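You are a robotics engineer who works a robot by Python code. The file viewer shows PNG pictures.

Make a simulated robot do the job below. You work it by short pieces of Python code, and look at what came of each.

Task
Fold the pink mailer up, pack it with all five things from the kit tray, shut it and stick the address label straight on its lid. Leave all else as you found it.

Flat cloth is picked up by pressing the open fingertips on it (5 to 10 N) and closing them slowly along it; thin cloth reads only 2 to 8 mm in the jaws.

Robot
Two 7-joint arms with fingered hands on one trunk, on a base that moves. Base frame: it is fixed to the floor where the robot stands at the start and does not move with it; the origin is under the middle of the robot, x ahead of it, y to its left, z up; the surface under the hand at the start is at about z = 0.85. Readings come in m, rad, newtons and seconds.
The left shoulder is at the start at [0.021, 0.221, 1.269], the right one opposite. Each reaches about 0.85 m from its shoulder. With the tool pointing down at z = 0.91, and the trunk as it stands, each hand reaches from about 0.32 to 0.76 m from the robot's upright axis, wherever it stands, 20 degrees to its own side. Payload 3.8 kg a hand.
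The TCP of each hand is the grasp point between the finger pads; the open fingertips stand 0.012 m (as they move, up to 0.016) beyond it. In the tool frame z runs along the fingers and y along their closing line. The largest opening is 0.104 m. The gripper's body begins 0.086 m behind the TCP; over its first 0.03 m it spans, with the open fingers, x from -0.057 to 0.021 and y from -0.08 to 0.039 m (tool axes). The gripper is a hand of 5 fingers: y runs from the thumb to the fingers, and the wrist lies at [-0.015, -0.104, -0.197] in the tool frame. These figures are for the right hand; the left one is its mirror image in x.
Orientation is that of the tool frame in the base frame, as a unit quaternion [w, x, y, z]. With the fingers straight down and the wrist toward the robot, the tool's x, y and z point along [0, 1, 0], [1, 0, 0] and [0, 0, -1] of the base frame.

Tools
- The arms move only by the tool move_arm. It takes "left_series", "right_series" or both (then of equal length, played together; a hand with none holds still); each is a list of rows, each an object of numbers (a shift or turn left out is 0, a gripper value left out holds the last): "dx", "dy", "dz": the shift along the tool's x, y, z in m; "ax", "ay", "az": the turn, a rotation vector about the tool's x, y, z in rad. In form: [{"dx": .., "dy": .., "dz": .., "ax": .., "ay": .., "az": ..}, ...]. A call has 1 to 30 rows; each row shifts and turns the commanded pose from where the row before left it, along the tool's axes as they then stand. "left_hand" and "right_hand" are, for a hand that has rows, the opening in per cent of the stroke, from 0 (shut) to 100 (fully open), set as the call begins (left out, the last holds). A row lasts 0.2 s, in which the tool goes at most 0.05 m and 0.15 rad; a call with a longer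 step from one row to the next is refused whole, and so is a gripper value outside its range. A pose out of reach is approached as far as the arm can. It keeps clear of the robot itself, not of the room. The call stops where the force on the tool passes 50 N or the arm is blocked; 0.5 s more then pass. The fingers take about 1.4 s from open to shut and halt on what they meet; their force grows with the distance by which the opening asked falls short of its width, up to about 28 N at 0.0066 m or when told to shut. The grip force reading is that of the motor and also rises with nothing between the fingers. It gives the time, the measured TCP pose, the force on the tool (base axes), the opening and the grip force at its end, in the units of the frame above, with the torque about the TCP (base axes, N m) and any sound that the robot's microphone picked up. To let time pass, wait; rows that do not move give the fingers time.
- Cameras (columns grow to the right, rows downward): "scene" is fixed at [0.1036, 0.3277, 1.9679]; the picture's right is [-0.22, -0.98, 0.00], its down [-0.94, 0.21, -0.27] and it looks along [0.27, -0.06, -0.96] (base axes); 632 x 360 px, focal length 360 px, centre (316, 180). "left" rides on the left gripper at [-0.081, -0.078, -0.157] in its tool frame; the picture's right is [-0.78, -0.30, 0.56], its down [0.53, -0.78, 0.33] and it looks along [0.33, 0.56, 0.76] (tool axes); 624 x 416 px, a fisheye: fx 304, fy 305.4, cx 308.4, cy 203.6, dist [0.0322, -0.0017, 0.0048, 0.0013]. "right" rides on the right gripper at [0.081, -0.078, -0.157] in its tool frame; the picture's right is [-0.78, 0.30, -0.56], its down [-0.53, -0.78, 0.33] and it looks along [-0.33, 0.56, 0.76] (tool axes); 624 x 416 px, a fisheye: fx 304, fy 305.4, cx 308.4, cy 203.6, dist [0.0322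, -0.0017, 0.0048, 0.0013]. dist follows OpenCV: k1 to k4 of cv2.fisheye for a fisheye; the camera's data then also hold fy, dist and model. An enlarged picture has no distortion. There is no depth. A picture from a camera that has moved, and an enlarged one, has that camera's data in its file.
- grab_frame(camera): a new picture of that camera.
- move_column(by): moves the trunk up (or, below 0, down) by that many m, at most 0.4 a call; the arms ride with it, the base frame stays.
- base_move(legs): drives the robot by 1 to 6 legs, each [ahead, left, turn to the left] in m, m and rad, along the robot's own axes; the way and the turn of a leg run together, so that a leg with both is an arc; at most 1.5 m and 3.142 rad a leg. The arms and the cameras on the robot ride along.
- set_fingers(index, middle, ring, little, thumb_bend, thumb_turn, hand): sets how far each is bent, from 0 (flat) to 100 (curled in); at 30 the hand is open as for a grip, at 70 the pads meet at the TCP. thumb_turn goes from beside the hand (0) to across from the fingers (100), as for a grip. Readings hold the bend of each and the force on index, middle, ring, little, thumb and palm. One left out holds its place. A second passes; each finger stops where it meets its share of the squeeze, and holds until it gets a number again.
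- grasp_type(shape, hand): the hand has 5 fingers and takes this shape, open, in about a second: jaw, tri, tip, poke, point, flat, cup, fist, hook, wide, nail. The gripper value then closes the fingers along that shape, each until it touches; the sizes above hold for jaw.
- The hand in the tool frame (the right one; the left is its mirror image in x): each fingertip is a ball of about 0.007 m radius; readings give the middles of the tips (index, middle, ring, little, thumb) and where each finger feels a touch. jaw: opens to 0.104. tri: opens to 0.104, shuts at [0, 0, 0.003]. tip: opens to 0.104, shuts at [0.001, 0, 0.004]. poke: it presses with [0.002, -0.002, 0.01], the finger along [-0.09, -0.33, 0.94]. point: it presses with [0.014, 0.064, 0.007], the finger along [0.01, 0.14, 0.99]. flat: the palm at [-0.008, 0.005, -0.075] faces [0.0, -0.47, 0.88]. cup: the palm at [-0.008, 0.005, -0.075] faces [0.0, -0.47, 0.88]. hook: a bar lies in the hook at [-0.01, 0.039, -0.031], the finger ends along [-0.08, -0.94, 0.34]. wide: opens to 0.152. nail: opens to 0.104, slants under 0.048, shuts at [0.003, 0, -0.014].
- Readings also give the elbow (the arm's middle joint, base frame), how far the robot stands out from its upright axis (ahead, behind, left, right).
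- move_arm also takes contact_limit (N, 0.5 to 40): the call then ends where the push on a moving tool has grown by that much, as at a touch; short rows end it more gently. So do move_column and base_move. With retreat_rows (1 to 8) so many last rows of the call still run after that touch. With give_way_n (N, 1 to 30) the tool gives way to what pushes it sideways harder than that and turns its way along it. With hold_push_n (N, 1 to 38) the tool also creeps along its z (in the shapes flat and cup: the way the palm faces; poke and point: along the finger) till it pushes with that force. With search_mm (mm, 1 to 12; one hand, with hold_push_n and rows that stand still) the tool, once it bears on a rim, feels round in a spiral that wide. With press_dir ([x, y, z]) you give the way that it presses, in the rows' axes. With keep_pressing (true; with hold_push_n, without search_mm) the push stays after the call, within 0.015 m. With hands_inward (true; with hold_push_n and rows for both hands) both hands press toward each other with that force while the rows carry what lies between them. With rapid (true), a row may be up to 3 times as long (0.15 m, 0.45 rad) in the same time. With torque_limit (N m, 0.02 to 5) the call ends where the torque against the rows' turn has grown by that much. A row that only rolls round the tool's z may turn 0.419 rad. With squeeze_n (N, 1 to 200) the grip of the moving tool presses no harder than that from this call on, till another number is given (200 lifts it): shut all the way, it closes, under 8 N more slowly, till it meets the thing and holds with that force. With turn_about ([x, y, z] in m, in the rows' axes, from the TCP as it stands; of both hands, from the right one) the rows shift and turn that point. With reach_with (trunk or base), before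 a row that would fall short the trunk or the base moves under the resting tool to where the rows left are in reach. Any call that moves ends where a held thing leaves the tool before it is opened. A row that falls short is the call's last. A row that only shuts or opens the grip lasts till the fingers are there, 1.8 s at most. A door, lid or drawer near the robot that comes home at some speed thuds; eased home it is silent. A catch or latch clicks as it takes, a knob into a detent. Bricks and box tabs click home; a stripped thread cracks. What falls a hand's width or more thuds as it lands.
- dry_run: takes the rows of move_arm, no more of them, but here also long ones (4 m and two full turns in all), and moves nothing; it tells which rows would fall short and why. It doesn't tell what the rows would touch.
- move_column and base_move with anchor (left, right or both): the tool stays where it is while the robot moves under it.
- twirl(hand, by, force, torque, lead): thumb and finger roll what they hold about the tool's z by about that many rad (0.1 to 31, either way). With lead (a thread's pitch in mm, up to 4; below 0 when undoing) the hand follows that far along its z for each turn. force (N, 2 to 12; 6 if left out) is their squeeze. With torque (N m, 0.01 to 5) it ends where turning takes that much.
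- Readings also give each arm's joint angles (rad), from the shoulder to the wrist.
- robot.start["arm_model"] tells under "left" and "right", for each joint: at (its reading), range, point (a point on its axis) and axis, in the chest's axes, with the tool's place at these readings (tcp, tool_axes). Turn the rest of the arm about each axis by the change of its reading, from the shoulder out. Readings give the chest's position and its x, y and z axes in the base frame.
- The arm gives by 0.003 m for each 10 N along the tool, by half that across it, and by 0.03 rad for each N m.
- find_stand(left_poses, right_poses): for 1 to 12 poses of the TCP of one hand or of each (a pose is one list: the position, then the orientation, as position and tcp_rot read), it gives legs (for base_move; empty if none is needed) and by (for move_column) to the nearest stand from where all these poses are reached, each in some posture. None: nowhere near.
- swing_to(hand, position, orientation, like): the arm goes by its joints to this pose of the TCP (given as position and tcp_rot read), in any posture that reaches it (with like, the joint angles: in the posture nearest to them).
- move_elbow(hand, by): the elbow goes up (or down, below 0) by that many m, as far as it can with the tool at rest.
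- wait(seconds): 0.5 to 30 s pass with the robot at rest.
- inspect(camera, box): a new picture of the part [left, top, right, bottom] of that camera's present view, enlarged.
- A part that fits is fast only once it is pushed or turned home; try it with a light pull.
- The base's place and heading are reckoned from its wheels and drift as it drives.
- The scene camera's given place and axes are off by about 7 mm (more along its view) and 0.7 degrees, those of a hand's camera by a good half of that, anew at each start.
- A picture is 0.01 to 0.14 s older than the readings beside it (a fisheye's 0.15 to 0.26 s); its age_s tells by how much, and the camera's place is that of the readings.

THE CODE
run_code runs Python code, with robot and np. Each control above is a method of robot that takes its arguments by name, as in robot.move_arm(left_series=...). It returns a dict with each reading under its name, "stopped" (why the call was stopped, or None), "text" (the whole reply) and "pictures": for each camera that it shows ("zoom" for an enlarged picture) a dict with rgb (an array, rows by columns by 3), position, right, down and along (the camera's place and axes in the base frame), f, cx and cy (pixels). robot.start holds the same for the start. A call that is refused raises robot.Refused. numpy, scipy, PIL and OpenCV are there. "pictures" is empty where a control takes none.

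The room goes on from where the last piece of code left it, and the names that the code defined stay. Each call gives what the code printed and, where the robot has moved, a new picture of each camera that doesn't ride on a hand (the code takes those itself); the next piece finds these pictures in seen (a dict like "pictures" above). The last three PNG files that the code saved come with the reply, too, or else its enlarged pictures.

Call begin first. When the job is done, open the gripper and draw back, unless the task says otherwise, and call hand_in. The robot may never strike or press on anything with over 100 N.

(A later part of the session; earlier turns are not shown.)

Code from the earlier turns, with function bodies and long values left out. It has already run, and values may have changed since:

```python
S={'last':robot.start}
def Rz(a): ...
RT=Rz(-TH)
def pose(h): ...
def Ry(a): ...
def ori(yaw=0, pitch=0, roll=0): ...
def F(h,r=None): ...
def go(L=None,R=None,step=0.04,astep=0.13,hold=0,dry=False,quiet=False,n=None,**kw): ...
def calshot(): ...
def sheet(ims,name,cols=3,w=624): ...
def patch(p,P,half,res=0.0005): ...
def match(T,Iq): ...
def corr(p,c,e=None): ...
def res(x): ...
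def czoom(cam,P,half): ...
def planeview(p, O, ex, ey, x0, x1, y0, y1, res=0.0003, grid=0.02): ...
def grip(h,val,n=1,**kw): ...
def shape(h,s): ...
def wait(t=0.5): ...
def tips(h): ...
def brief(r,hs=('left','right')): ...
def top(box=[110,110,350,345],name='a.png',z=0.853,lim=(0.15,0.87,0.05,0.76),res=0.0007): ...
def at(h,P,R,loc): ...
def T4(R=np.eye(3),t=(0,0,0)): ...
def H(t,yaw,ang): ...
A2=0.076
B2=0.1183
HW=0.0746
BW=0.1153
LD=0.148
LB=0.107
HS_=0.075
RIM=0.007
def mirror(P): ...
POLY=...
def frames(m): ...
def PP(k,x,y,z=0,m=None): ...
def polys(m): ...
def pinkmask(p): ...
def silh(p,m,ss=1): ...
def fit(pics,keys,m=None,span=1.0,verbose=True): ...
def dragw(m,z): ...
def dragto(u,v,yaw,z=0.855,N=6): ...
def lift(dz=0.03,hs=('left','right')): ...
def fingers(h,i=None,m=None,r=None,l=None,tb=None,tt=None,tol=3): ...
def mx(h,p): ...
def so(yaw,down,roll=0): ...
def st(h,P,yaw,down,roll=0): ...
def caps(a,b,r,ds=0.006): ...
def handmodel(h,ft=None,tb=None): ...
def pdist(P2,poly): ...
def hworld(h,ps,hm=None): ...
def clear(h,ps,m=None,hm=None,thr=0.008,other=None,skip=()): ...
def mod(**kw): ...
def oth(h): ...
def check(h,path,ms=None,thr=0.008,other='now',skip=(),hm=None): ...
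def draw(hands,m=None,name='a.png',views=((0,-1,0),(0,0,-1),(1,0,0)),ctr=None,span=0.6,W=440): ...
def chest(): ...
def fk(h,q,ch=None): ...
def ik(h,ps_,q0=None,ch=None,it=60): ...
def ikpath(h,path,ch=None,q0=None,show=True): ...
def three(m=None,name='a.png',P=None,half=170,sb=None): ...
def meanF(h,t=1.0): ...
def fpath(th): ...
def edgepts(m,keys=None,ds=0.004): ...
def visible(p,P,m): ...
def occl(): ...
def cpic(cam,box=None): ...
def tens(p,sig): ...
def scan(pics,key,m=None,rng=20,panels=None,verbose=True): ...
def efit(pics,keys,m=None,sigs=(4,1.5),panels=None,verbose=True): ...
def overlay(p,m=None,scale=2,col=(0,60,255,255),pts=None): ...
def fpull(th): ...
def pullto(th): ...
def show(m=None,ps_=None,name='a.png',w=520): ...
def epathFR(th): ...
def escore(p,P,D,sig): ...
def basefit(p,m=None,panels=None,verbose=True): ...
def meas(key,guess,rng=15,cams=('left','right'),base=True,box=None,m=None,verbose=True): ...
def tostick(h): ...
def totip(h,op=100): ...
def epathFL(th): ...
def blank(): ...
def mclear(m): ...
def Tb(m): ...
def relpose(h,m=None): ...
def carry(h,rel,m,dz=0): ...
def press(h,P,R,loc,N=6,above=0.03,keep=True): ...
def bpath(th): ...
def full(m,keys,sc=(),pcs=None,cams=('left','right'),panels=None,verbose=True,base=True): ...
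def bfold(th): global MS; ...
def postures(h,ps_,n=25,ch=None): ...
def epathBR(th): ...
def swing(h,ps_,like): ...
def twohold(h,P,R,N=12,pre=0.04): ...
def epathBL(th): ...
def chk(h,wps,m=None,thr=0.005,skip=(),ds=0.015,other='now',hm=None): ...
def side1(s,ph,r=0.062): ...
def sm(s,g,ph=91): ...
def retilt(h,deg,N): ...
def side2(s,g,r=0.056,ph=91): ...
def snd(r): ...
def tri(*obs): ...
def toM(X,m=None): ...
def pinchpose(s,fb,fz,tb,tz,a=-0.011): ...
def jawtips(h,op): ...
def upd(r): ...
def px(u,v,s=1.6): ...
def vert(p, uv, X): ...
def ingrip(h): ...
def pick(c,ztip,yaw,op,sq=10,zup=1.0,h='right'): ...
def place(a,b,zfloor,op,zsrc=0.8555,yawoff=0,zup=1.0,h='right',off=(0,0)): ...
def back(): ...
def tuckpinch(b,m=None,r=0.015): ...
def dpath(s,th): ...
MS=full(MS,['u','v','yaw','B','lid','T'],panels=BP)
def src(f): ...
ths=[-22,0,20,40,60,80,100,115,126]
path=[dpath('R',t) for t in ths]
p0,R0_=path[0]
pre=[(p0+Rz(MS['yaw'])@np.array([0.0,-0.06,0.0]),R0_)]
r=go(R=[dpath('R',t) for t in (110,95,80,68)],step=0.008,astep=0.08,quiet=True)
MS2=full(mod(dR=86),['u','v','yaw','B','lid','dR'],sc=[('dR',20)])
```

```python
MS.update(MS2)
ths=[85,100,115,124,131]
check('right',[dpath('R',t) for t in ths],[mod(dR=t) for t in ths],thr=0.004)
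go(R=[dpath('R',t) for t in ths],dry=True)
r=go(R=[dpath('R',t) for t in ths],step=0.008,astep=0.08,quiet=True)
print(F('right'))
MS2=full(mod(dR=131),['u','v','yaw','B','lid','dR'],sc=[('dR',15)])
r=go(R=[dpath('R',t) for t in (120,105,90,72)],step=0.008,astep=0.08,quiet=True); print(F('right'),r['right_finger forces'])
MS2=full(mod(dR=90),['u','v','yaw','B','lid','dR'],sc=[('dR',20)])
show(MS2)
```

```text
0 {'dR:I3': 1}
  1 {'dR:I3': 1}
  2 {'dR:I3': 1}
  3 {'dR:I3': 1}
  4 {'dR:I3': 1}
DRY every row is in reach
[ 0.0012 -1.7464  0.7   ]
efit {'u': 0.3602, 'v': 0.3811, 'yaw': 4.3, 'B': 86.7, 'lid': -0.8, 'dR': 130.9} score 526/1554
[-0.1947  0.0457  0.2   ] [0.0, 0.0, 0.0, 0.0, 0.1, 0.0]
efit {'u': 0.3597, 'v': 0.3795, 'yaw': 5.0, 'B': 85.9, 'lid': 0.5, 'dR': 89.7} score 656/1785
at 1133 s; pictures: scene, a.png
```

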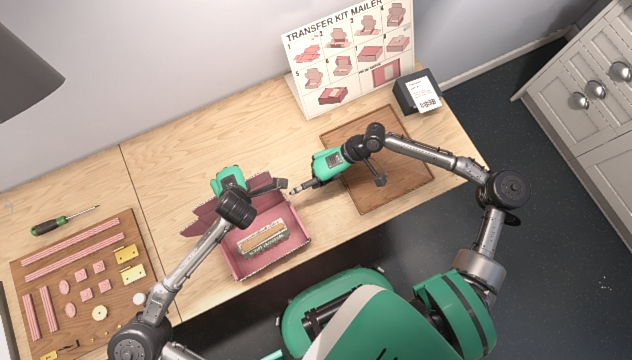

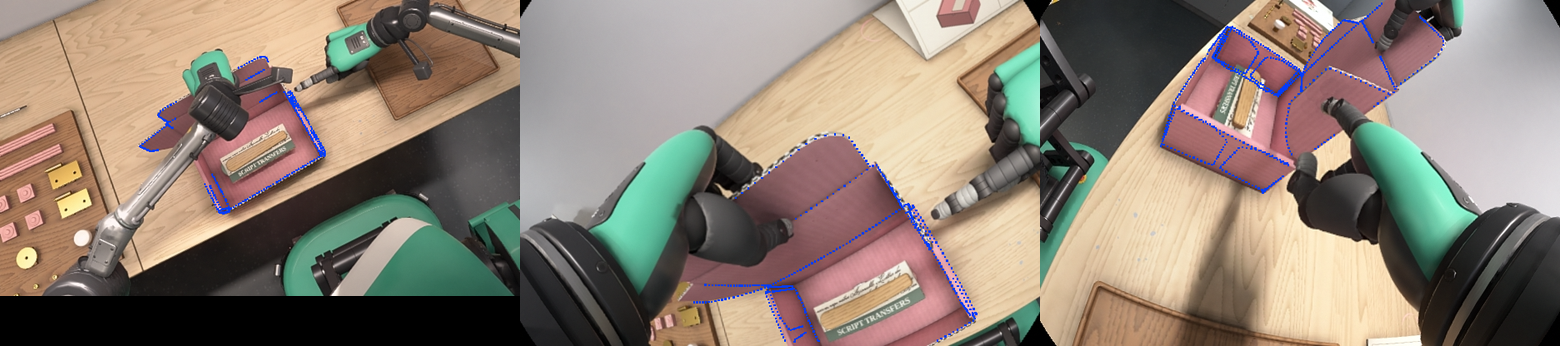

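```python
MS.update(MS2)
print(np.round(POLY['dR'],4).tolist()); print(np.round(POLY['T'],4).tolist()); print(np.round(POLY['lid'],4).tolist()); print(np.round(POLY['F'],4).tolist())
print(A2,B2,HW,LD,LB,BW,HS_,RIM)
p,R=pose('right')
r=go(R=(p+[0,-0.06,0.03],None))
z=[czoom('scene',PP('base',0,0,0.08),70), cpic('right'), cpic('scene',[280,0,440,120])]
sheet(z,'a.png',cols=2,w=780)
```

```text
[[0.0, 0.002], [0.012, 0.005], [0.026, 0.014], [0.04, 0.027], [0.052, 0.043], [0.065, 0.065], [0.065, 0.118], [0.0, 0.141]]
[[0.0, -0.1025], [0.052, -0.1025], [0.063, -0.096], [0.0686, -0.086], [0.0686, 0.086], [0.063, 0.096], [0.052, 0.1025], [0.0, 0.1025]]
[[0.0, -0.107], [0.148, -0.107], [0.148, 0.107], [0.0, 0.107]]
[[0.0, -0.1153], [0.0746, -0.1153], [0.0746, -0.011], [0.0666, -0.008], [0.0636, 0.0], [0.0666, 0.008], [0.0746, 0.011], [0.0746, 0.1153], [0.0, 0.1153]]
0.076 0.1183 0.0746 0.148 0.107 0.1153 0.075 0.007
t=1134.4  R p=[0.4164 0.1041 1.0138] F=[0.2 0.1 0.5] gap=0.0497 ff=[0.1, 0.0, 0.1, 0.1, 0.1, 0.1] |  {'left_still pressing with': 6, 'left_touch': [[-0.0066, -0.0016, 0.0043], [0.0101, -0.0017, 0.003], [0.0271, -0.0031, -0.0014], [0.0424, -0.0024, -0.0131], [0.0, -0.0039, 0.0035]]}
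at 1134 s; pictures: scene, a.png
```

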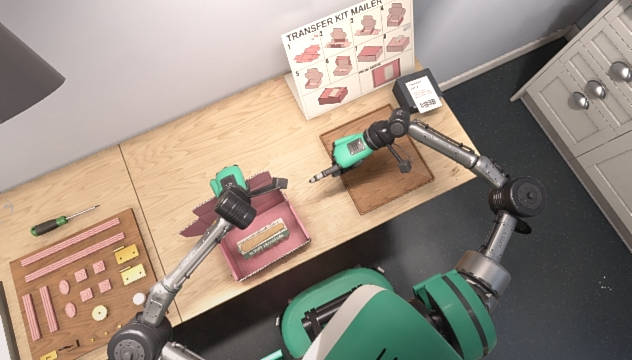

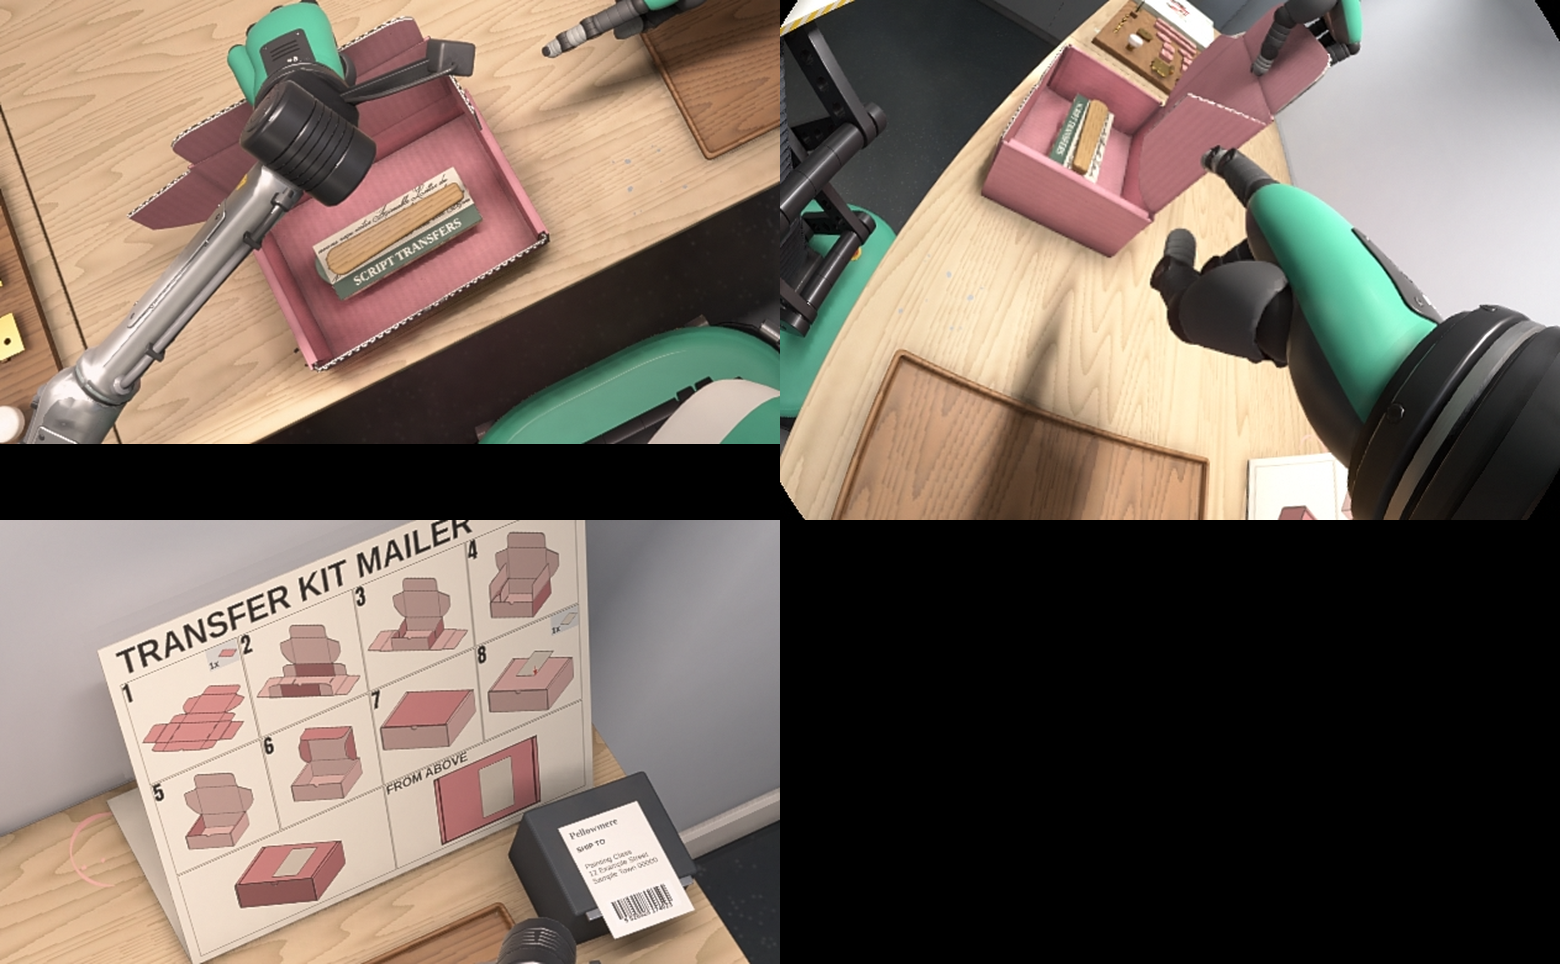

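```python
p,R=pose('left')
r=go(L=(p+[0,0,0.002],None),quiet=True,hold=1); print(F('left'))
r=grip('left',45,n=3); brief(r,['left'])
p,R=pose('left')
wl=[(p+[0,0,0.085],R),(np.array([0.42,0.62,1.15]),ori(-40))]
chk('left',wl); go(L=wl,dry=True)
r=go(L=wl,step=0.03)
tostick('left')
shape('right','jaw'); r=grip('right',45,n=2,squeeze_n=22)
MS2=full(MS,['u','v','yaw','B','lid','T','dR','dL'])
show(MS2)
print(S['last']['left_joint angles'],S['last']['right_joint angles'],RT@np.array(S['last']['left_elbow']),RT@np.array(S['last']['right_elbow']))
```

```text
[-0.2861 -0.3438  2.5   ]
t=1136.9  L p=[0.4583 0.3624 1.0851] F=[-0.1 -0.6  0.4] gap=0.0459 ff=[0.0, 0.0, 0.0, 0.0, 0.0, 0.1] |  {'left_mean force': [0.12, 0.27, 0.93], 'right_mean force': [-0.01, 0.02, 0.1]}
chk left clear
DRY every row is in reach
t=1139.9  L p=[0.4181 0.6193 1.148 ] F=[ 0.1 -0.2 -0.3] gap=0.0459 ff=[0.0, 0.1, 0.0, 0.0, 0.0, 0.1] |  
left [-0.0115, 0.0963, -0.025] [-0.0109, 0.0357, -0.0333]
efit {'u': 0.3585, 'v': 0.3811, 'yaw': 5.1, 'B': 86.1, 'lid': -0.4, 'T': 2.2, 'dR': 89.9, 'dL': 0.2} score 879/2358
[1.721, 1.333, -0.972, 1.649, 1.847, -1.56, -0.291] [1.667, 1.126, -1.384, 1.784, 2.222, -1.157, -0.922] [0.0841 0.7612 1.1622] [ 0.1457 -0.2106  1.1394]
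at 1151 s; pictures: scene, a.png
```

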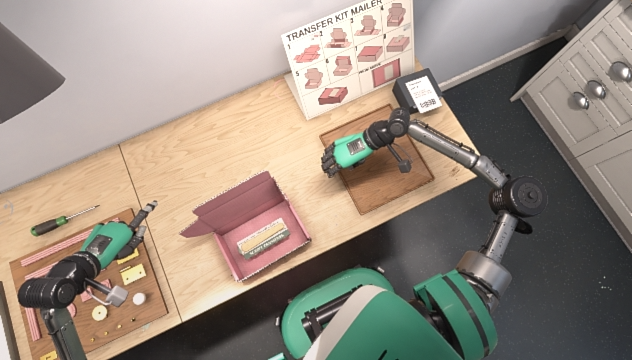

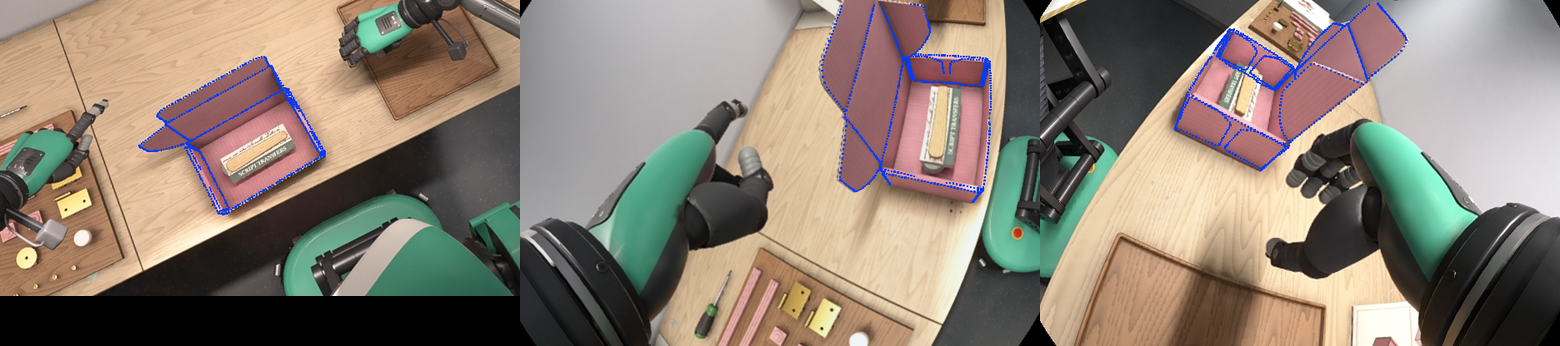

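```python
MS.update(MS2)
P,R=tuckpinch(0.02); R=Rz(4)@R
p,Rn=pose('right')
wr=[(p+[0,0,0.14],None),(P+[0,0,0.085],R),(P,R)]
chk('right',wr); go(R=wr,dry=True)
ths=[-22,0,20,40,60,80,100,115,126,132]
path=[dpath('L',t) for t in ths]
p0,R0_=path[0]
pre=[(p0+Rz(MS['yaw'])@np.array([0.0,0.05,0.06]),R0_)]
o=hworld('right',(P,R))
chk('left',pre+path[:1],other=o)
check('left',path,[mod(dL=max(t,0.2)) for t in ths],thr=0.004,other=o)
go(L=pre+path,dry=True)
```

```text
chk right clear
DRY every row is in reach
chk left clear
  1 {'dL:I3': 1, 'dL:I2': 2}
  2 {'dL:I3': 1}
  3 {'dL:I3': 1}
  4 {'dL:I3': 1}
  5 {'dL:I3': 1}
  6 {'dL:I3': 1}
  7 {'dL:I3': 1}
  8 {'dL:I3': 1}
  9 {'dL:I3': 1}
DRY every row is in reach
at 1151 s; pictures: scene
```

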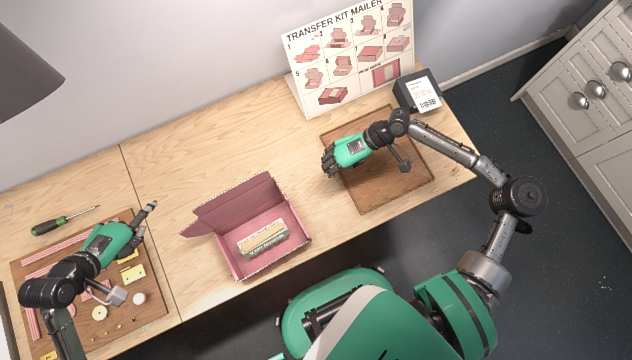

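```python
r=go(R=wr[:2],step=0.035); r=go(R=wr[2],step=0.015)
r=grip('right',20,n=1,squeeze_n=22); r=grip('right',0,n=2,squeeze_n=22); brief(r,['right'])
Rr=pose('right')[1]
r=upd(robot.move_arm(right_series=[{'dx':0}]*8,hold_push_n=6,press_dir=[float(a) for a in Rr.T@[0,0,-1]],keep_pressing=True)); brief(r,['right'])
MS2=full(MS,['u','v','yaw','B','lid','T','dR','dL'])
show(MS2)
print(S['last']['right_joint angles'],RT@np.array(S['last']['right_elbow']))
```

```text
t=1154.5  R p=[0.4471 0.4094 1.1748] F=[-0.4 -0.2  0.5] gap=0.0471 ff=[0.0, 0.1, 0.1, 0.0, 0.0, 0.0] |  
t=1156.3  R p=[0.4509 0.4095 1.0883] F=[-0.7  0.6  0.9] gap=0.0471 ff=[0.0, 0.0, 0.0, 0.0, 0.1, 0.0] |  
t=1159.3  R p=[0.4517 0.4088 1.0893] F=[ 0.1 -0.2  0.4] gap=0.0000 ff=[14.7, 2.9, 3.8, 0.1, 21.5, 0.0] |  {'left_mean force': [0.11, -0.04, -0.01], 'right_mean force': [0.13, -0.1, 0.11], 'right_touch': [[0.0105, 0.0011, 0.0052], [-0.0112, 0.0003, 0.0028], [-0.0266, -0.0021, -0.0001], None, [0.0012, -0.0039, 0.0024]]}
t=1161.0  R p=[0.4506 0.4108 1.0886] F=[ 0.3 -0.7  5.2] gap=0.0000 ff=[12.9, 3.7, 5.3, 0.8, 22.4, 0.0] |  {'left_mean force': [0.03, -0.11, -0.11], 'right_mean force': [0.39, -0.12, 5.44], 'right_still pressing with': 6, 'right_touch': [[0.007, 0.0008, 0.0045], [-0.0094, 0.0008, 0.0026], [-0.0267, -0.0018, 0.0003], [-0.0415, -0.0024, -0.0118], [-0.0004, -0.0017, 0.0028]]}
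efit {'u': 0.3595, 'v': 0.3797, 'yaw': 5.4, 'B': 87.2, 'lid': -2.0, 'T': 2.2, 'dR': 87.2, 'dL': -0.1} score 621/1654
[2.229, 0.009, -1.717, 1.365, 1.532, -1.307, 1.232] [0.2505 0.0672 1.2823]
at 1161 s; pictures: scene, a.png
```

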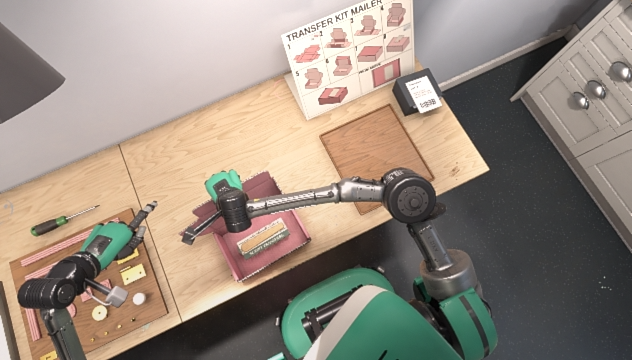

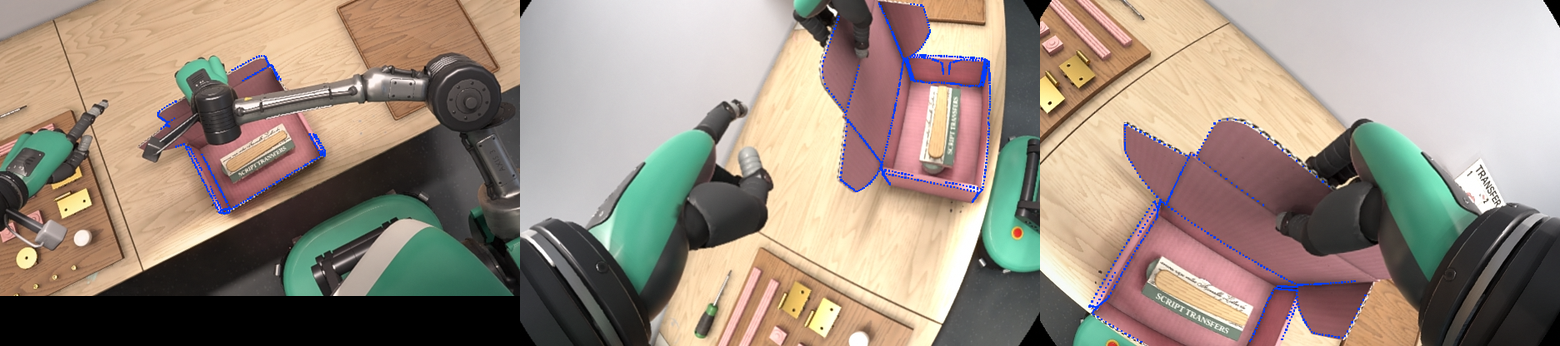

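```python
MS.update(MS2); MS['dR']=89.5
ths=[-22,0,20,40,60]
path=[dpath('L',t) for t in ths]
p0,R0_=path[0]
pre=[(p0+Rz(MS['yaw'])@np.array([0.0,0.05,0.06]),R0_)]
assert chk('left',pre+path[:1])
r=go(L=pre+path[:1],step=0.03,quiet=True)
for t,ps_ in zip(ths[1:],path[1:]):
    r=go(L=ps_,step=0.008,astep=0.08,quiet=True); print(t,np.round(F('left'),1),r['left_finger forces'][0],np.round(F('right'),1))
MS2=full(mod(dL=58),['u','v','yaw','B','lid','dL'],sc=[('dL',20)])
show(MS2)
```

```text
chk left clear
0 [-0.2  0.7 -0.1] 0.5 [-1.2 -0.   4.9]
20 [ 3.4  1.2 -0.2] 3.1 [-1.  -0.6  5.9]
40 [ 2.5  1.3 -0.2] 2.4 [-0.5 -1.3  5.8]
60 [ 0.8  1.9 -0.6] 2.2 [-1.9 -0.5  6.6]
efit {'u': 0.3595, 'v': 0.38, 'yaw': 5.3, 'B': 85.8, 'lid': 0.4, 'dL': 62.3} score 674/1751
at 1168 s; pictures: scene, a.png
```

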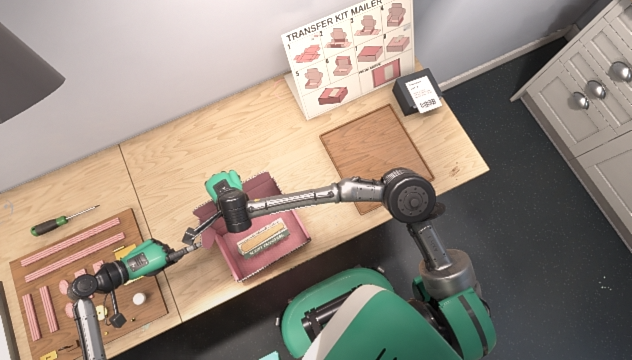

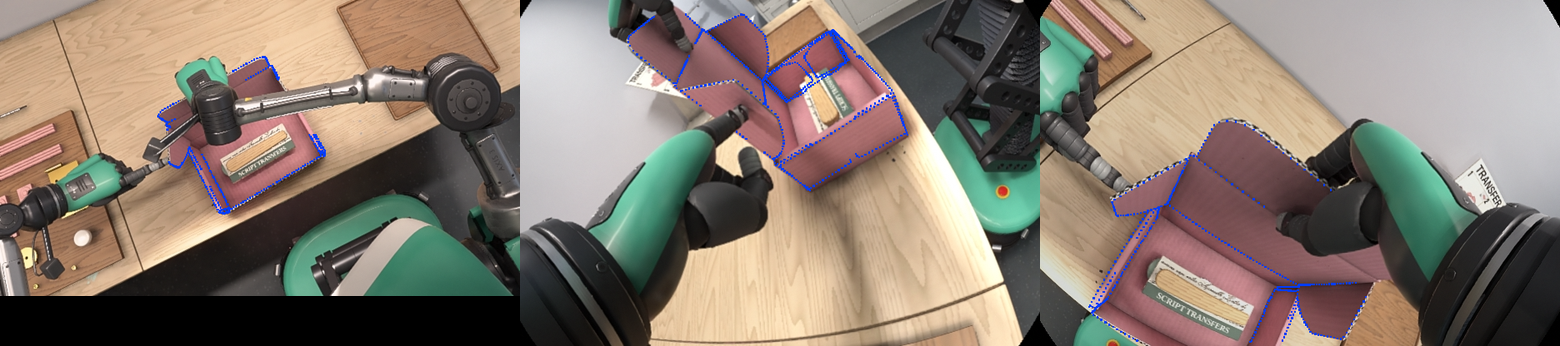

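```python
MS.update(MS2)
for t in (75,90,102,115,127):
    r=go(L=dpath('L',t),step=0.008,astep=0.08,quiet=True); print(t,np.round(F('left'),1),r['left_finger forces'][0],np.round(F('right'),1))
MS2=full(mod(dL=127),['u','v','yaw','B','lid','dL'],sc=[('dL',15)])
r=go(L=[dpath('L',t) for t in (118,105,90,72)],step=0.008,astep=0.08,quiet=True); print(F('left'),r['left_finger forces'])
MS2=full(mod(dL=90),['u','v','yaw','B','lid','dL'],sc=[('dL',20)])
show(MS2)
```

```text
75 [0.1 1.5 0.9] 1.8 [-1.  -0.1  7.1]
90 [-0.1  1.   0. ] 1.7 [ 0.2 -0.4  5.8]
102 [ 0.4  1.8 -0.5] 1.4 [ 0.7 -0.2  5.5]
115 [-1.6  1.   0.4] 1.8 [ 0.2 -1.1  6.1]
127 [-2.8  0.8 -0.7] 2.3 [1.3 0.8 4.4]
efit {'u': 0.3599, 'v': 0.3802, 'yaw': 5.3, 'B': 86.5, 'lid': -0.9, 'dL': 127.8} score 572/1526
[-0.2055 -0.8762 -0.6   ] [0.0, 0.0, 0.0, 0.0, 0.1, 0.1]
efit {'u': 0.3594, 'v': 0.3805, 'yaw': 4.9, 'B': 85.5, 'lid': 0.5, 'dL': 87.7} score 645/1677
at 1177 s; pictures: scene, a.png
```

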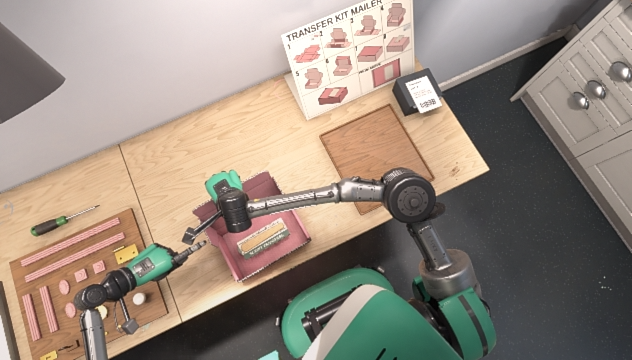

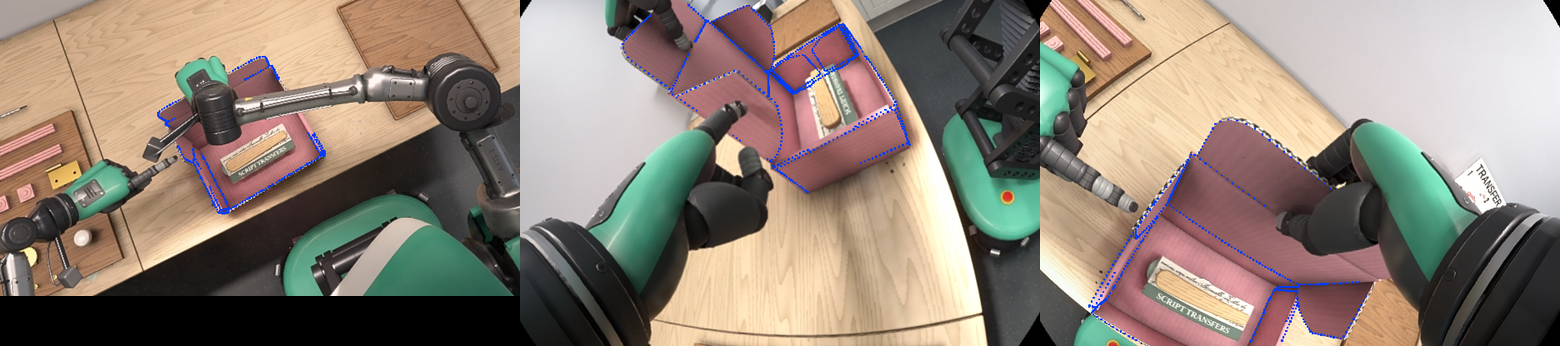

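```python
MS.update(MS2)
r=go(L=[dpath('L',t) for t in (85,100,115,124,130)],step=0.008,astep=0.08,quiet=True)
r=go(L=[dpath('L',t) for t in (118,105,90,72)],step=0.008,astep=0.08,quiet=True)
p,R=pose('left')
r=go(L=(p+[0,0.05,0.03],None),quiet=True)
MS2=full(mod(dL=90),['u','v','yaw','B','lid','T','dL','dR'],sc=[('dL',10)])
MS.update(MS2)
show(MS2)
# tuck fold by pitching the pinching hand about the crease
def tuckarc(th,ps0=None,m0=None):
    ps0=ps0 or pose('right'); m0=m0 or MS
    m1=dict(m0); m1['T']=th
    D=frames(m1)['T']@np.linalg.inv(frames(m0)['T'])
    return (D[:3,:3]@ps0[0]+D[:3,3],D[:3,:3]@ps0[1])
ths=[15,30,45,60,75,85,95,105]
path=[tuckarc(t) for t in ths]
check('right',path,[mod(T=t) for t in ths],thr=0.01,skip=('T',))
go(R=path,dry=True)
for t,ps_ in zip(ths,path): print(t,np.round(ps_[0],3),np.round(ps_[0]+ps_[1]@[-0.015,-0.104,-0.197],3))
```

```text
efit {'u': 0.36, 'v': 0.3811, 'yaw': 5.0, 'B': 85.1, 'lid': 0.8, 'T': 2.6, 'dL': 91.9, 'dR': 88.5} score 657/1711
  0 {'lid:R3': 7, 'lid:I3': 3, 'lid:M3': 4, 'lid:T3': 4}
  1 {'lid:R3': 7, 'lid:I3': 3, 'lid:M3': 4, 'lid:T3': 4}
  2 {'lid:R3': 7, 'lid:I3': 3, 'lid:M3': 4, 'lid:T3': 4}
  3 {'lid:R3': 7, 'lid:I3': 3, 'lid:M3': 4, 'lid:T3': 4}
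  4 {'lid:R3': 7, 'lid:I3': 3, 'lid:M3': 4, 'lid:T3': 3}
  5 {'lid:R3': 7, 'lid:I3': 3, 'lid:M3': 4, 'lid:T3': 2}
  6 {'F:wrist': 5, 'lid:R3': 7, 'lid:I3': 3, 'lid:M3': 4, 'lid:T3': 1}
  7 {'F:cam': 6, 'F:wrist': -34, 'eFL:cam': 9, 'lid:R3': 7, 'lid:I3': 3, 'lid:M3': 4, 'lid:T3': -1, 'rL:cam': 7, 'IL:cam': 7}
DRY every row is in reach
15 [0.447 0.41  1.088] [0.314 0.373 1.264]
30 [0.444 0.41  1.087] [0.27  0.37  1.221]
45 [0.441 0.409 1.085] [0.239 0.367 1.169]
60 [0.439 0.409 1.082] [0.222 0.365 1.11 ]
75 [0.437 0.409 1.079] [0.22  0.365 1.048]
85 [0.437 0.409 1.076] [0.228 0.366 1.008]
95 [0.437 0.409 1.074] [0.243 0.367 0.97 ]
105 [0.437 0.409 1.071] [0.264 0.369 0.935]
at 1183 s; pictures: scene, a.png
```

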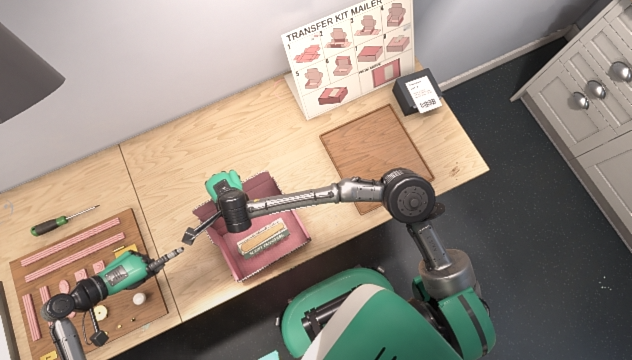

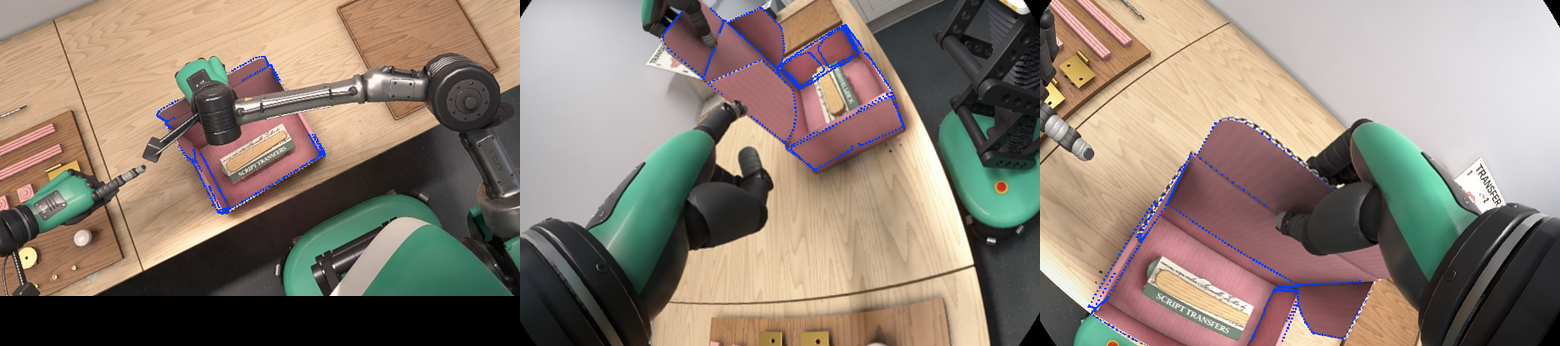

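```python
PS0=pose('right'); M0=dict(MS)
for t in (15,30,45):
    r=go(R=tuckarc(t,PS0,M0),step=0.008,astep=0.06,quiet=True); print(t,np.round(F('right'),1),r['right_finger forces'],r['right_finger_gap'])
MS2=full(mod(T=30),['u','v','yaw','B','lid','T'],sc=[('lid',12),('T',30)])
show(MS2)
```

```text
15 [ 0.2 -1.1  7.7] [14.0, 2.8, 1.9, 5.2, 23.4, 0.0] 0.0
30 [-0.1 -2.3 10.1] [14.2, 3.1, 2.4, 7.1, 25.4, 0.0] 0.0
45 [-0.9 -1.5 12.7] [15.8, 3.5, 2.2, 6.6, 23.5, 0.1] 0.0
efit {'u': 0.3603, 'v': 0.3805, 'yaw': 5.2, 'B': 84.7, 'lid': 3.5, 'T': 28.0} score 613/1487
at 1187 s; pictures: scene, a.png
```

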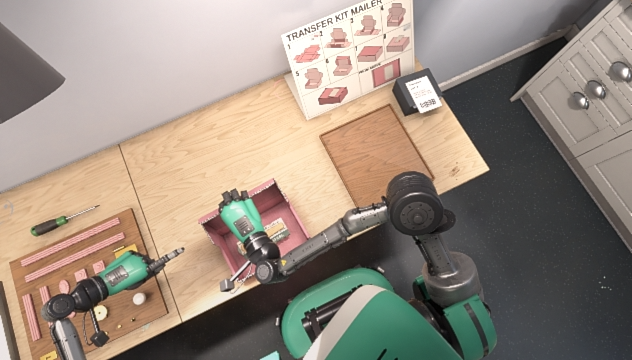

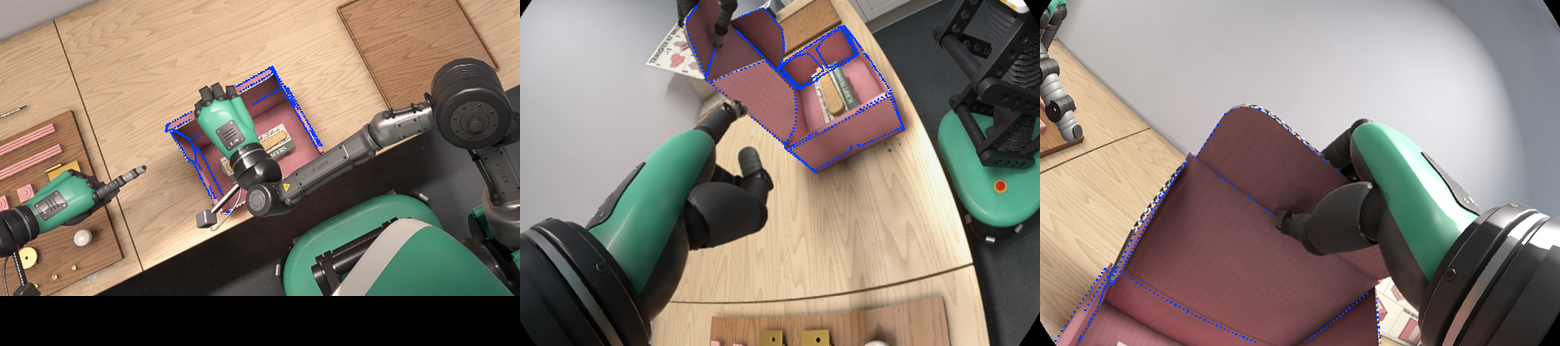

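```python
dz=0.002
for t in (55,65,75,82,88):
    p,R=tuckarc(t,PS0,M0)
    r=go(R=(p+[0,0,dz],R),step=0.008,astep=0.06,quiet=True); f=F('right'); print(t,round(dz,4),np.round(f,1),r['right_finger forces'],r['right_finger_gap'],np.round(pose('right')[0],4))
    dz+=np.clip((f[2]-7)*0.0004,-0.001,0.003)
MS2=full(mod(T=70),['u','v','yaw','B','lid','T'],sc=[('lid',12),('T',25)])
show(MS2)
print(clear('right',pose('right'),MS2,thr=0.03))
```

```text
55 0.002 [-0.7 -1.9 13.9] [16.1, 3.9, 2.5, 6.1, 21.0, 0.1] 0.0 [0.4393 0.408  1.0826]
65 0.0048 [-0.6 -4.4  6. ] [13.4, 3.0, 2.5, 6.7, 21.7, 0.0] 0.0 [0.4402 0.4096 1.083 ]
75 0.0044 [-0.8 -1.6  4.7] [14.1, 2.9, 2.0, 6.4, 21.9, 0.1] 0.0 [0.4347 0.4099 1.0814]
82 0.0034 [-1.1 -0.   6.7] [13.8, 3.0, 2.2, 7.0, 21.0, 0.0] 0.0 [0.4392 0.4089 1.081 ]
88 0.0033 [-1.1 -1.8  6.6] [16.6, 3.4, 2.1, 5.7, 24.3, 0.0] 0.0 [0.4366 0.4101 1.0789]
efit {'u': 0.3655, 'v': 0.3852, 'yaw': 2.8, 'B': 84.2, 'lid': 6.5, 'T': 69.6} score 611/1307
{'lid:L3': 15, 'lid:M3': 4, 'lid:T2': 16, 'lid:R2': 23, 'lid:I2': 17, 'lid:T3': -2, 'lid:I3': 2, 'lid:R3': 6, 'lid:M2': 20, 'T:L1': -2, 'T:R1': 9, 'T:L2': 0, 'T:M3': 1, 'T:L3': -1, 'T:palm': 14, 'T:T1': 25, 'T:T2': 9, 'T:R2': 11, 'T:I2': 3, 'T:M1': 11, 'T:T3': -4, 'T:R3': 1, 'T:I3': -1, 'T:I1': 3, 'T:M2': 12}
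at 1192 s; pictures: scene, a.png
```

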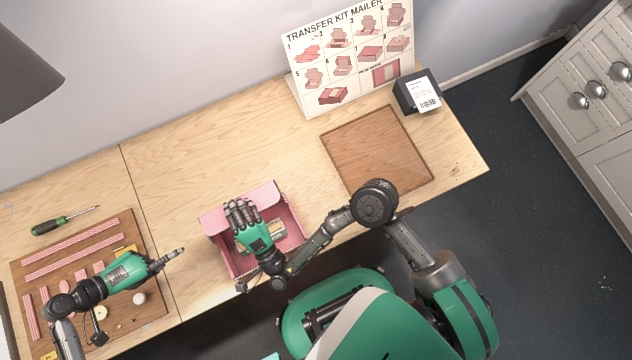

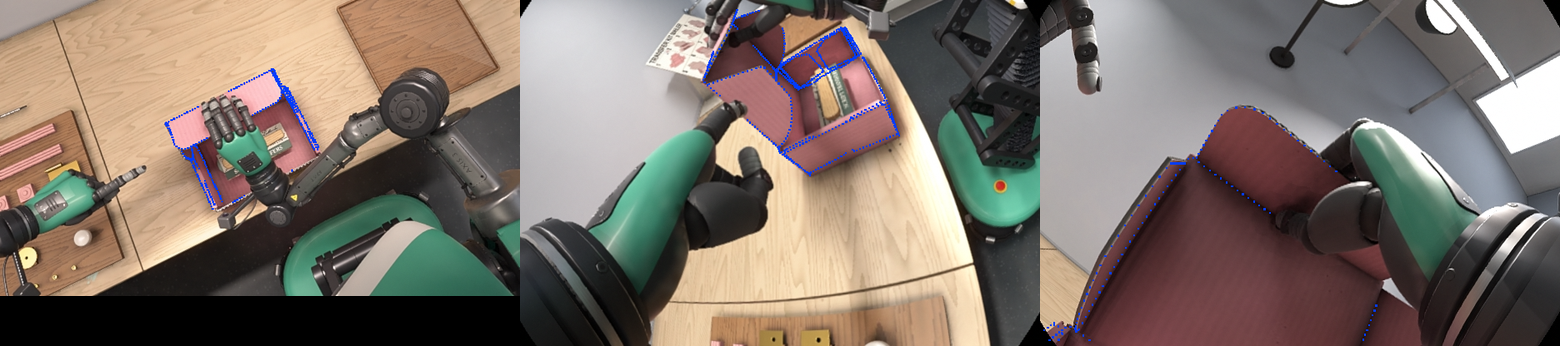

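```python
MS.update(MS2)
PS1=pose('right'); M1=dict(MS)
def follow(m1,ps0,m0,k='T'):
    D=frames(m1)[k]@np.linalg.inv(frames(m0)[k]); return (D[:3,:3]@ps0[0]+D[:3,3],D[:3,:3]@ps0[1])
ms=[mod(lid=M1['lid']-d,T=M1['T']+d+e) for d,e in ((5,0),(10,0),(15,0),(20,0))]
path=[follow(m,PS1,M1) for m in ms]
check('right',path,ms,thr=0.03,skip=('T','lid'))
go(R=path,dry=True)
dz=0
for m,(p,R) in zip(ms,path):
    if clear('right',(p,R),m,thr=0.012,skip=('T','lid')): print('too near'); break
    r=go(R=(p+[0,0,dz],R),step=0.004,astep=0.06,quiet=True); f=F('right'); print(round(m['T']),round(dz,4),np.round(f,1),r['right_finger forces'],r['right_finger_gap'],np.round(pose('right')[0],4))
    dz+=np.clip((f[2]-8)*0.0003,-0.001,0.003); mm=m
MS2=full(mm,['u','v','yaw','B','lid','T'],sc=[('lid',12),('T',25)])
show(MS2)
```

```text
1 {'F:wrist': 24}
  2 {'F:wrist': 18}
  3 {'F:wrist': 12}
DRY every row is in reach
75 0 [-0.8 -2.   6.9] [16.3, 3.2, 2.0, 6.1, 32.9, 0.1] 0.0 [0.4487 0.4115 1.079 ]
80 -0.0003 [-2.1  0.8  5.4] [15.2, 3.6, 3.0, 5.6, 34.6, 0.0] 0.0 [0.4609 0.4111 1.0776]
85 -0.0011 [-0.9 -1.6  9.7] [15.4, 4.2, 3.8, 6.0, 38.2, 0.1] 0.0 [0.4749 0.4107 1.0741]
90 -0.0006 [ 0.7 -3.6 11. ] [15.9, 4.3, 4.9, 6.6, 45.7, 0.0] 0.0 [0.4875 0.4127 1.0714]
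efit {'u': 0.3726, 'v': 0.3873, 'yaw': 2.0, 'B': 80.6, 'lid': -6.1, 'T': 88.8} score 510/1203
at 1197 s; pictures: scene, a.png
```

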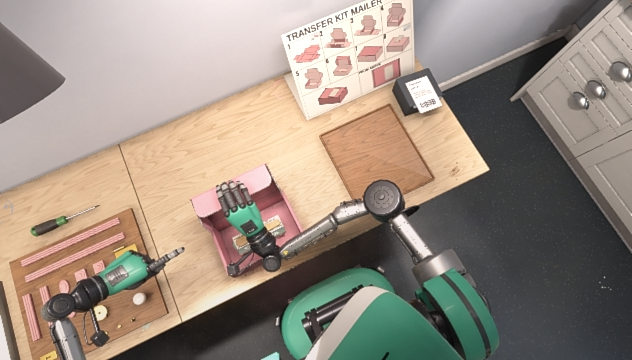

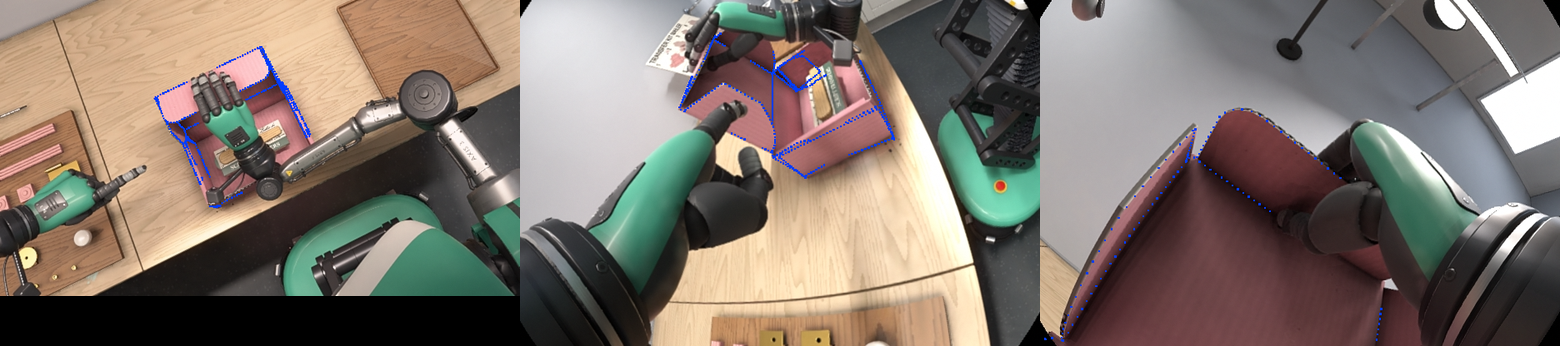

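```python
z=[czoom('left',PP('base',0,0.1,0.05),110), czoom('scene',PP('base',0,0,0.08),55)]
sheet(z,'a.png',cols=2,w=780)
```

```text
at 1197 s; pictures: a.png
```

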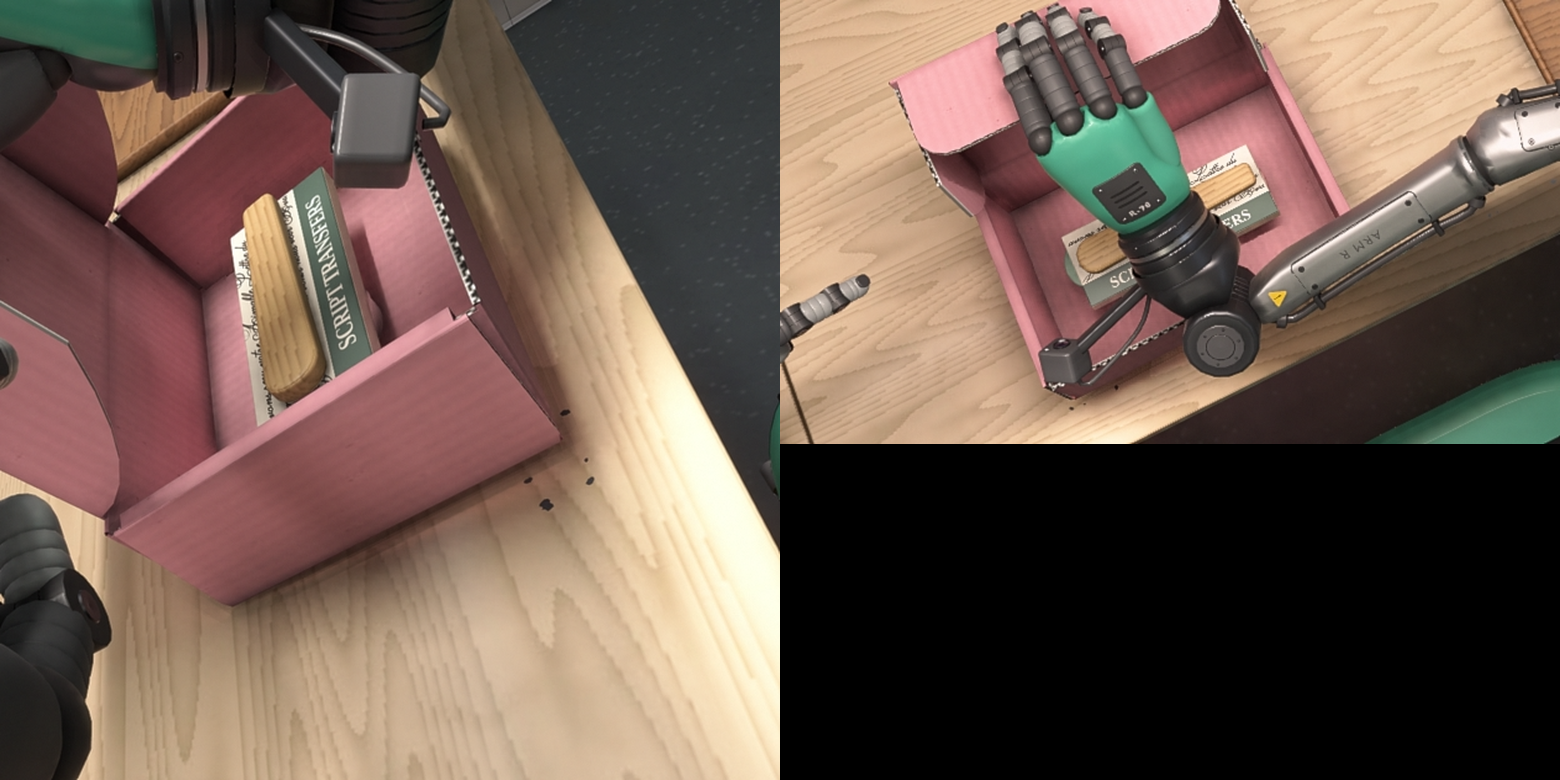

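```python
for (p,R) in path[2::-1]+[PS1]:
    r=go(R=(p+[0,0,0.0005],R),step=0.004,astep=0.06,quiet=True); f=F('right'); print(np.round(f,1),r['right_finger forces'],np.round(pose('right')[0],4))
dz=0.004
for t in (78,68,58):
    p,R=tuckarc(t,PS0,M0)
    r=go(R=(p+[0,0,dz],R),step=0.008,astep=0.06,quiet=True); f=F('right'); print(t,round(dz,4),np.round(f,1),r['right_finger forces'],np.round(pose('right')[0],4))
    dz+=np.clip((f[2]-4)*0.0004,-0.001,0.003)
MS2=full(mod(u=0.368,v=0.386,yaw=2.5,T=50,lid=5),['u','v','yaw','B','lid','T'],sc=[('lid',12),('T',25)])
show(MS2)
```

```text
[-0.4 -2.8 11.3] [15.5, 4.7, 5.1, 4.8, 41.4, 0.1] [0.4743 0.4121 1.0734]
[-0.3 -1.   6.8] [13.9, 3.5, 4.3, 4.9, 33.5, 0.0] [0.4635 0.4115 1.0757]
[ 0.7 -0.9  5.6] [13.8, 3.3, 3.7, 4.1, 21.1, 0.0] [0.449  0.4108 1.078 ]
[0.3 1.1 4.1] [12.8, 3.1, 3.7, 3.1, 19.8, 0.1] [0.4377 0.4114 1.078 ]
78 0.004 [ 0.7  0.4 -0.5] [12.3, 2.8, 3.1, 1.8, 20.5, 0.0] [0.4376 0.4075 1.0828]
68 0.003 [ 0.8 -0.8  0.3] [14.4, 2.1, 2.8, 0.9, 19.9, 0.0] [0.4379 0.4101 1.084 ]
58 0.002 [2.2 1.3 1.5] [16.1, 2.1, 2.1, 0.1, 18.6, 0.0] [0.4396 0.4088 1.0831]
efit {'u': 0.368, 'v': 0.3864, 'yaw': 1.5, 'B': 84.3, 'lid': 6.8, 'T': 55.8} score 636/1460
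at 1205 s; pictures: scene, a.png
```

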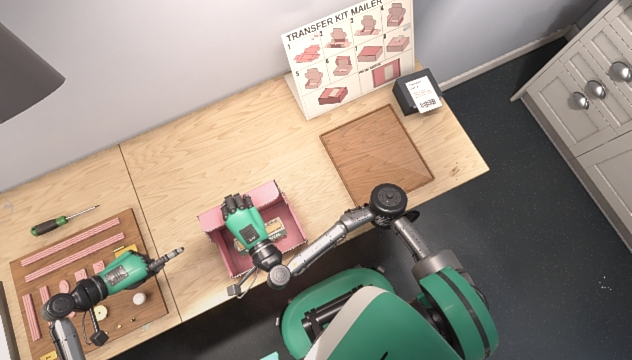

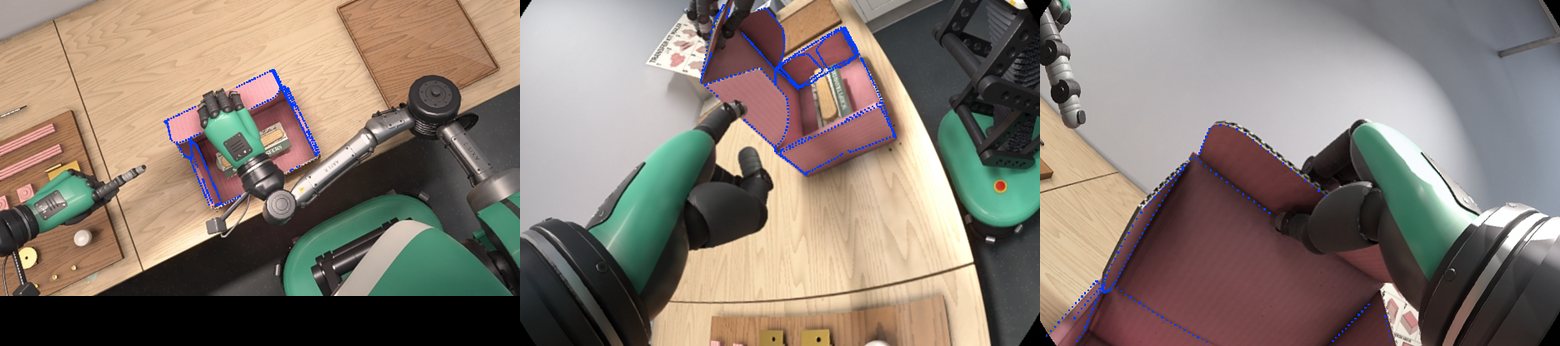

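```python
MS.update(MS2)
r=grip('right',35,n=3); brief(r,['right'])
p,R=pose('right')
w=[(p-R[:,2]*0.075,R),(p-R[:,2]*0.075+[0.01,-0.08,0.035],ori(15,35)),(np.array([0.38,0.12,1.13]),ori(40,15))]
chk('right',w); t=go(R=w,dry=True)
if 'every row' in t:
    r=go(R=w[0],step=0.012); r=go(R=w[1:],step=0.03)
    tostick('right')
    MS2=full(mod(T=48,lid=3),['u','v','yaw','B','F','lid','T','dL','dR'],sc=[('lid',12),('T',25)])
    show(MS2)
    print(S['last']['right_joint angles'],RT@np.array(S['last']['right_elbow']))
```

```text
t=1207.3  R p=[0.4395 0.4081 1.0832] F=[-0.4 -0.5  0.3] gap=0.0377 ff=[0.1, 0.1, 0.0, 0.1, 0.1, 0.0] |  {'left_mean force': [-0.05, 0.08, 0.29], 'right_mean force': [-0.16, 0.36, 0.57]}
chk right clear
DRY every row is in reach
t=1209.1  R p=[0.3791 0.4036 1.127 ] F=[ 0.2  0.7 -0.4] gap=0.0377 ff=[0.0, 0.0, 0.0, 0.1, 0.0, 0.1] |  
t=1211.7  R p=[0.379  0.1203 1.13  ] F=[ 0.   0.1 -0.3] gap=0.0377 ff=[0.0, 0.0, 0.1, 0.0, 0.1, 0.1] |  
right [0.0112, 0.0987, -0.0266] [0.0108, 0.0352, -0.0345]
efit {'u': 0.3682, 'v': 0.3866, 'yaw': 1.6, 'B': 83.5, 'F': 86.9, 'lid': 3.4, 'T': 58.0, 'dL': 91.1, 'dR': 89.6} score 1050/2293
[0.995, 0.75, -0.188, 2.272, 1.271, -1.658, 0.288] [ 0.1737 -0.1585  1.0242]
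at 1220 s; pictures: scene, a.png
```

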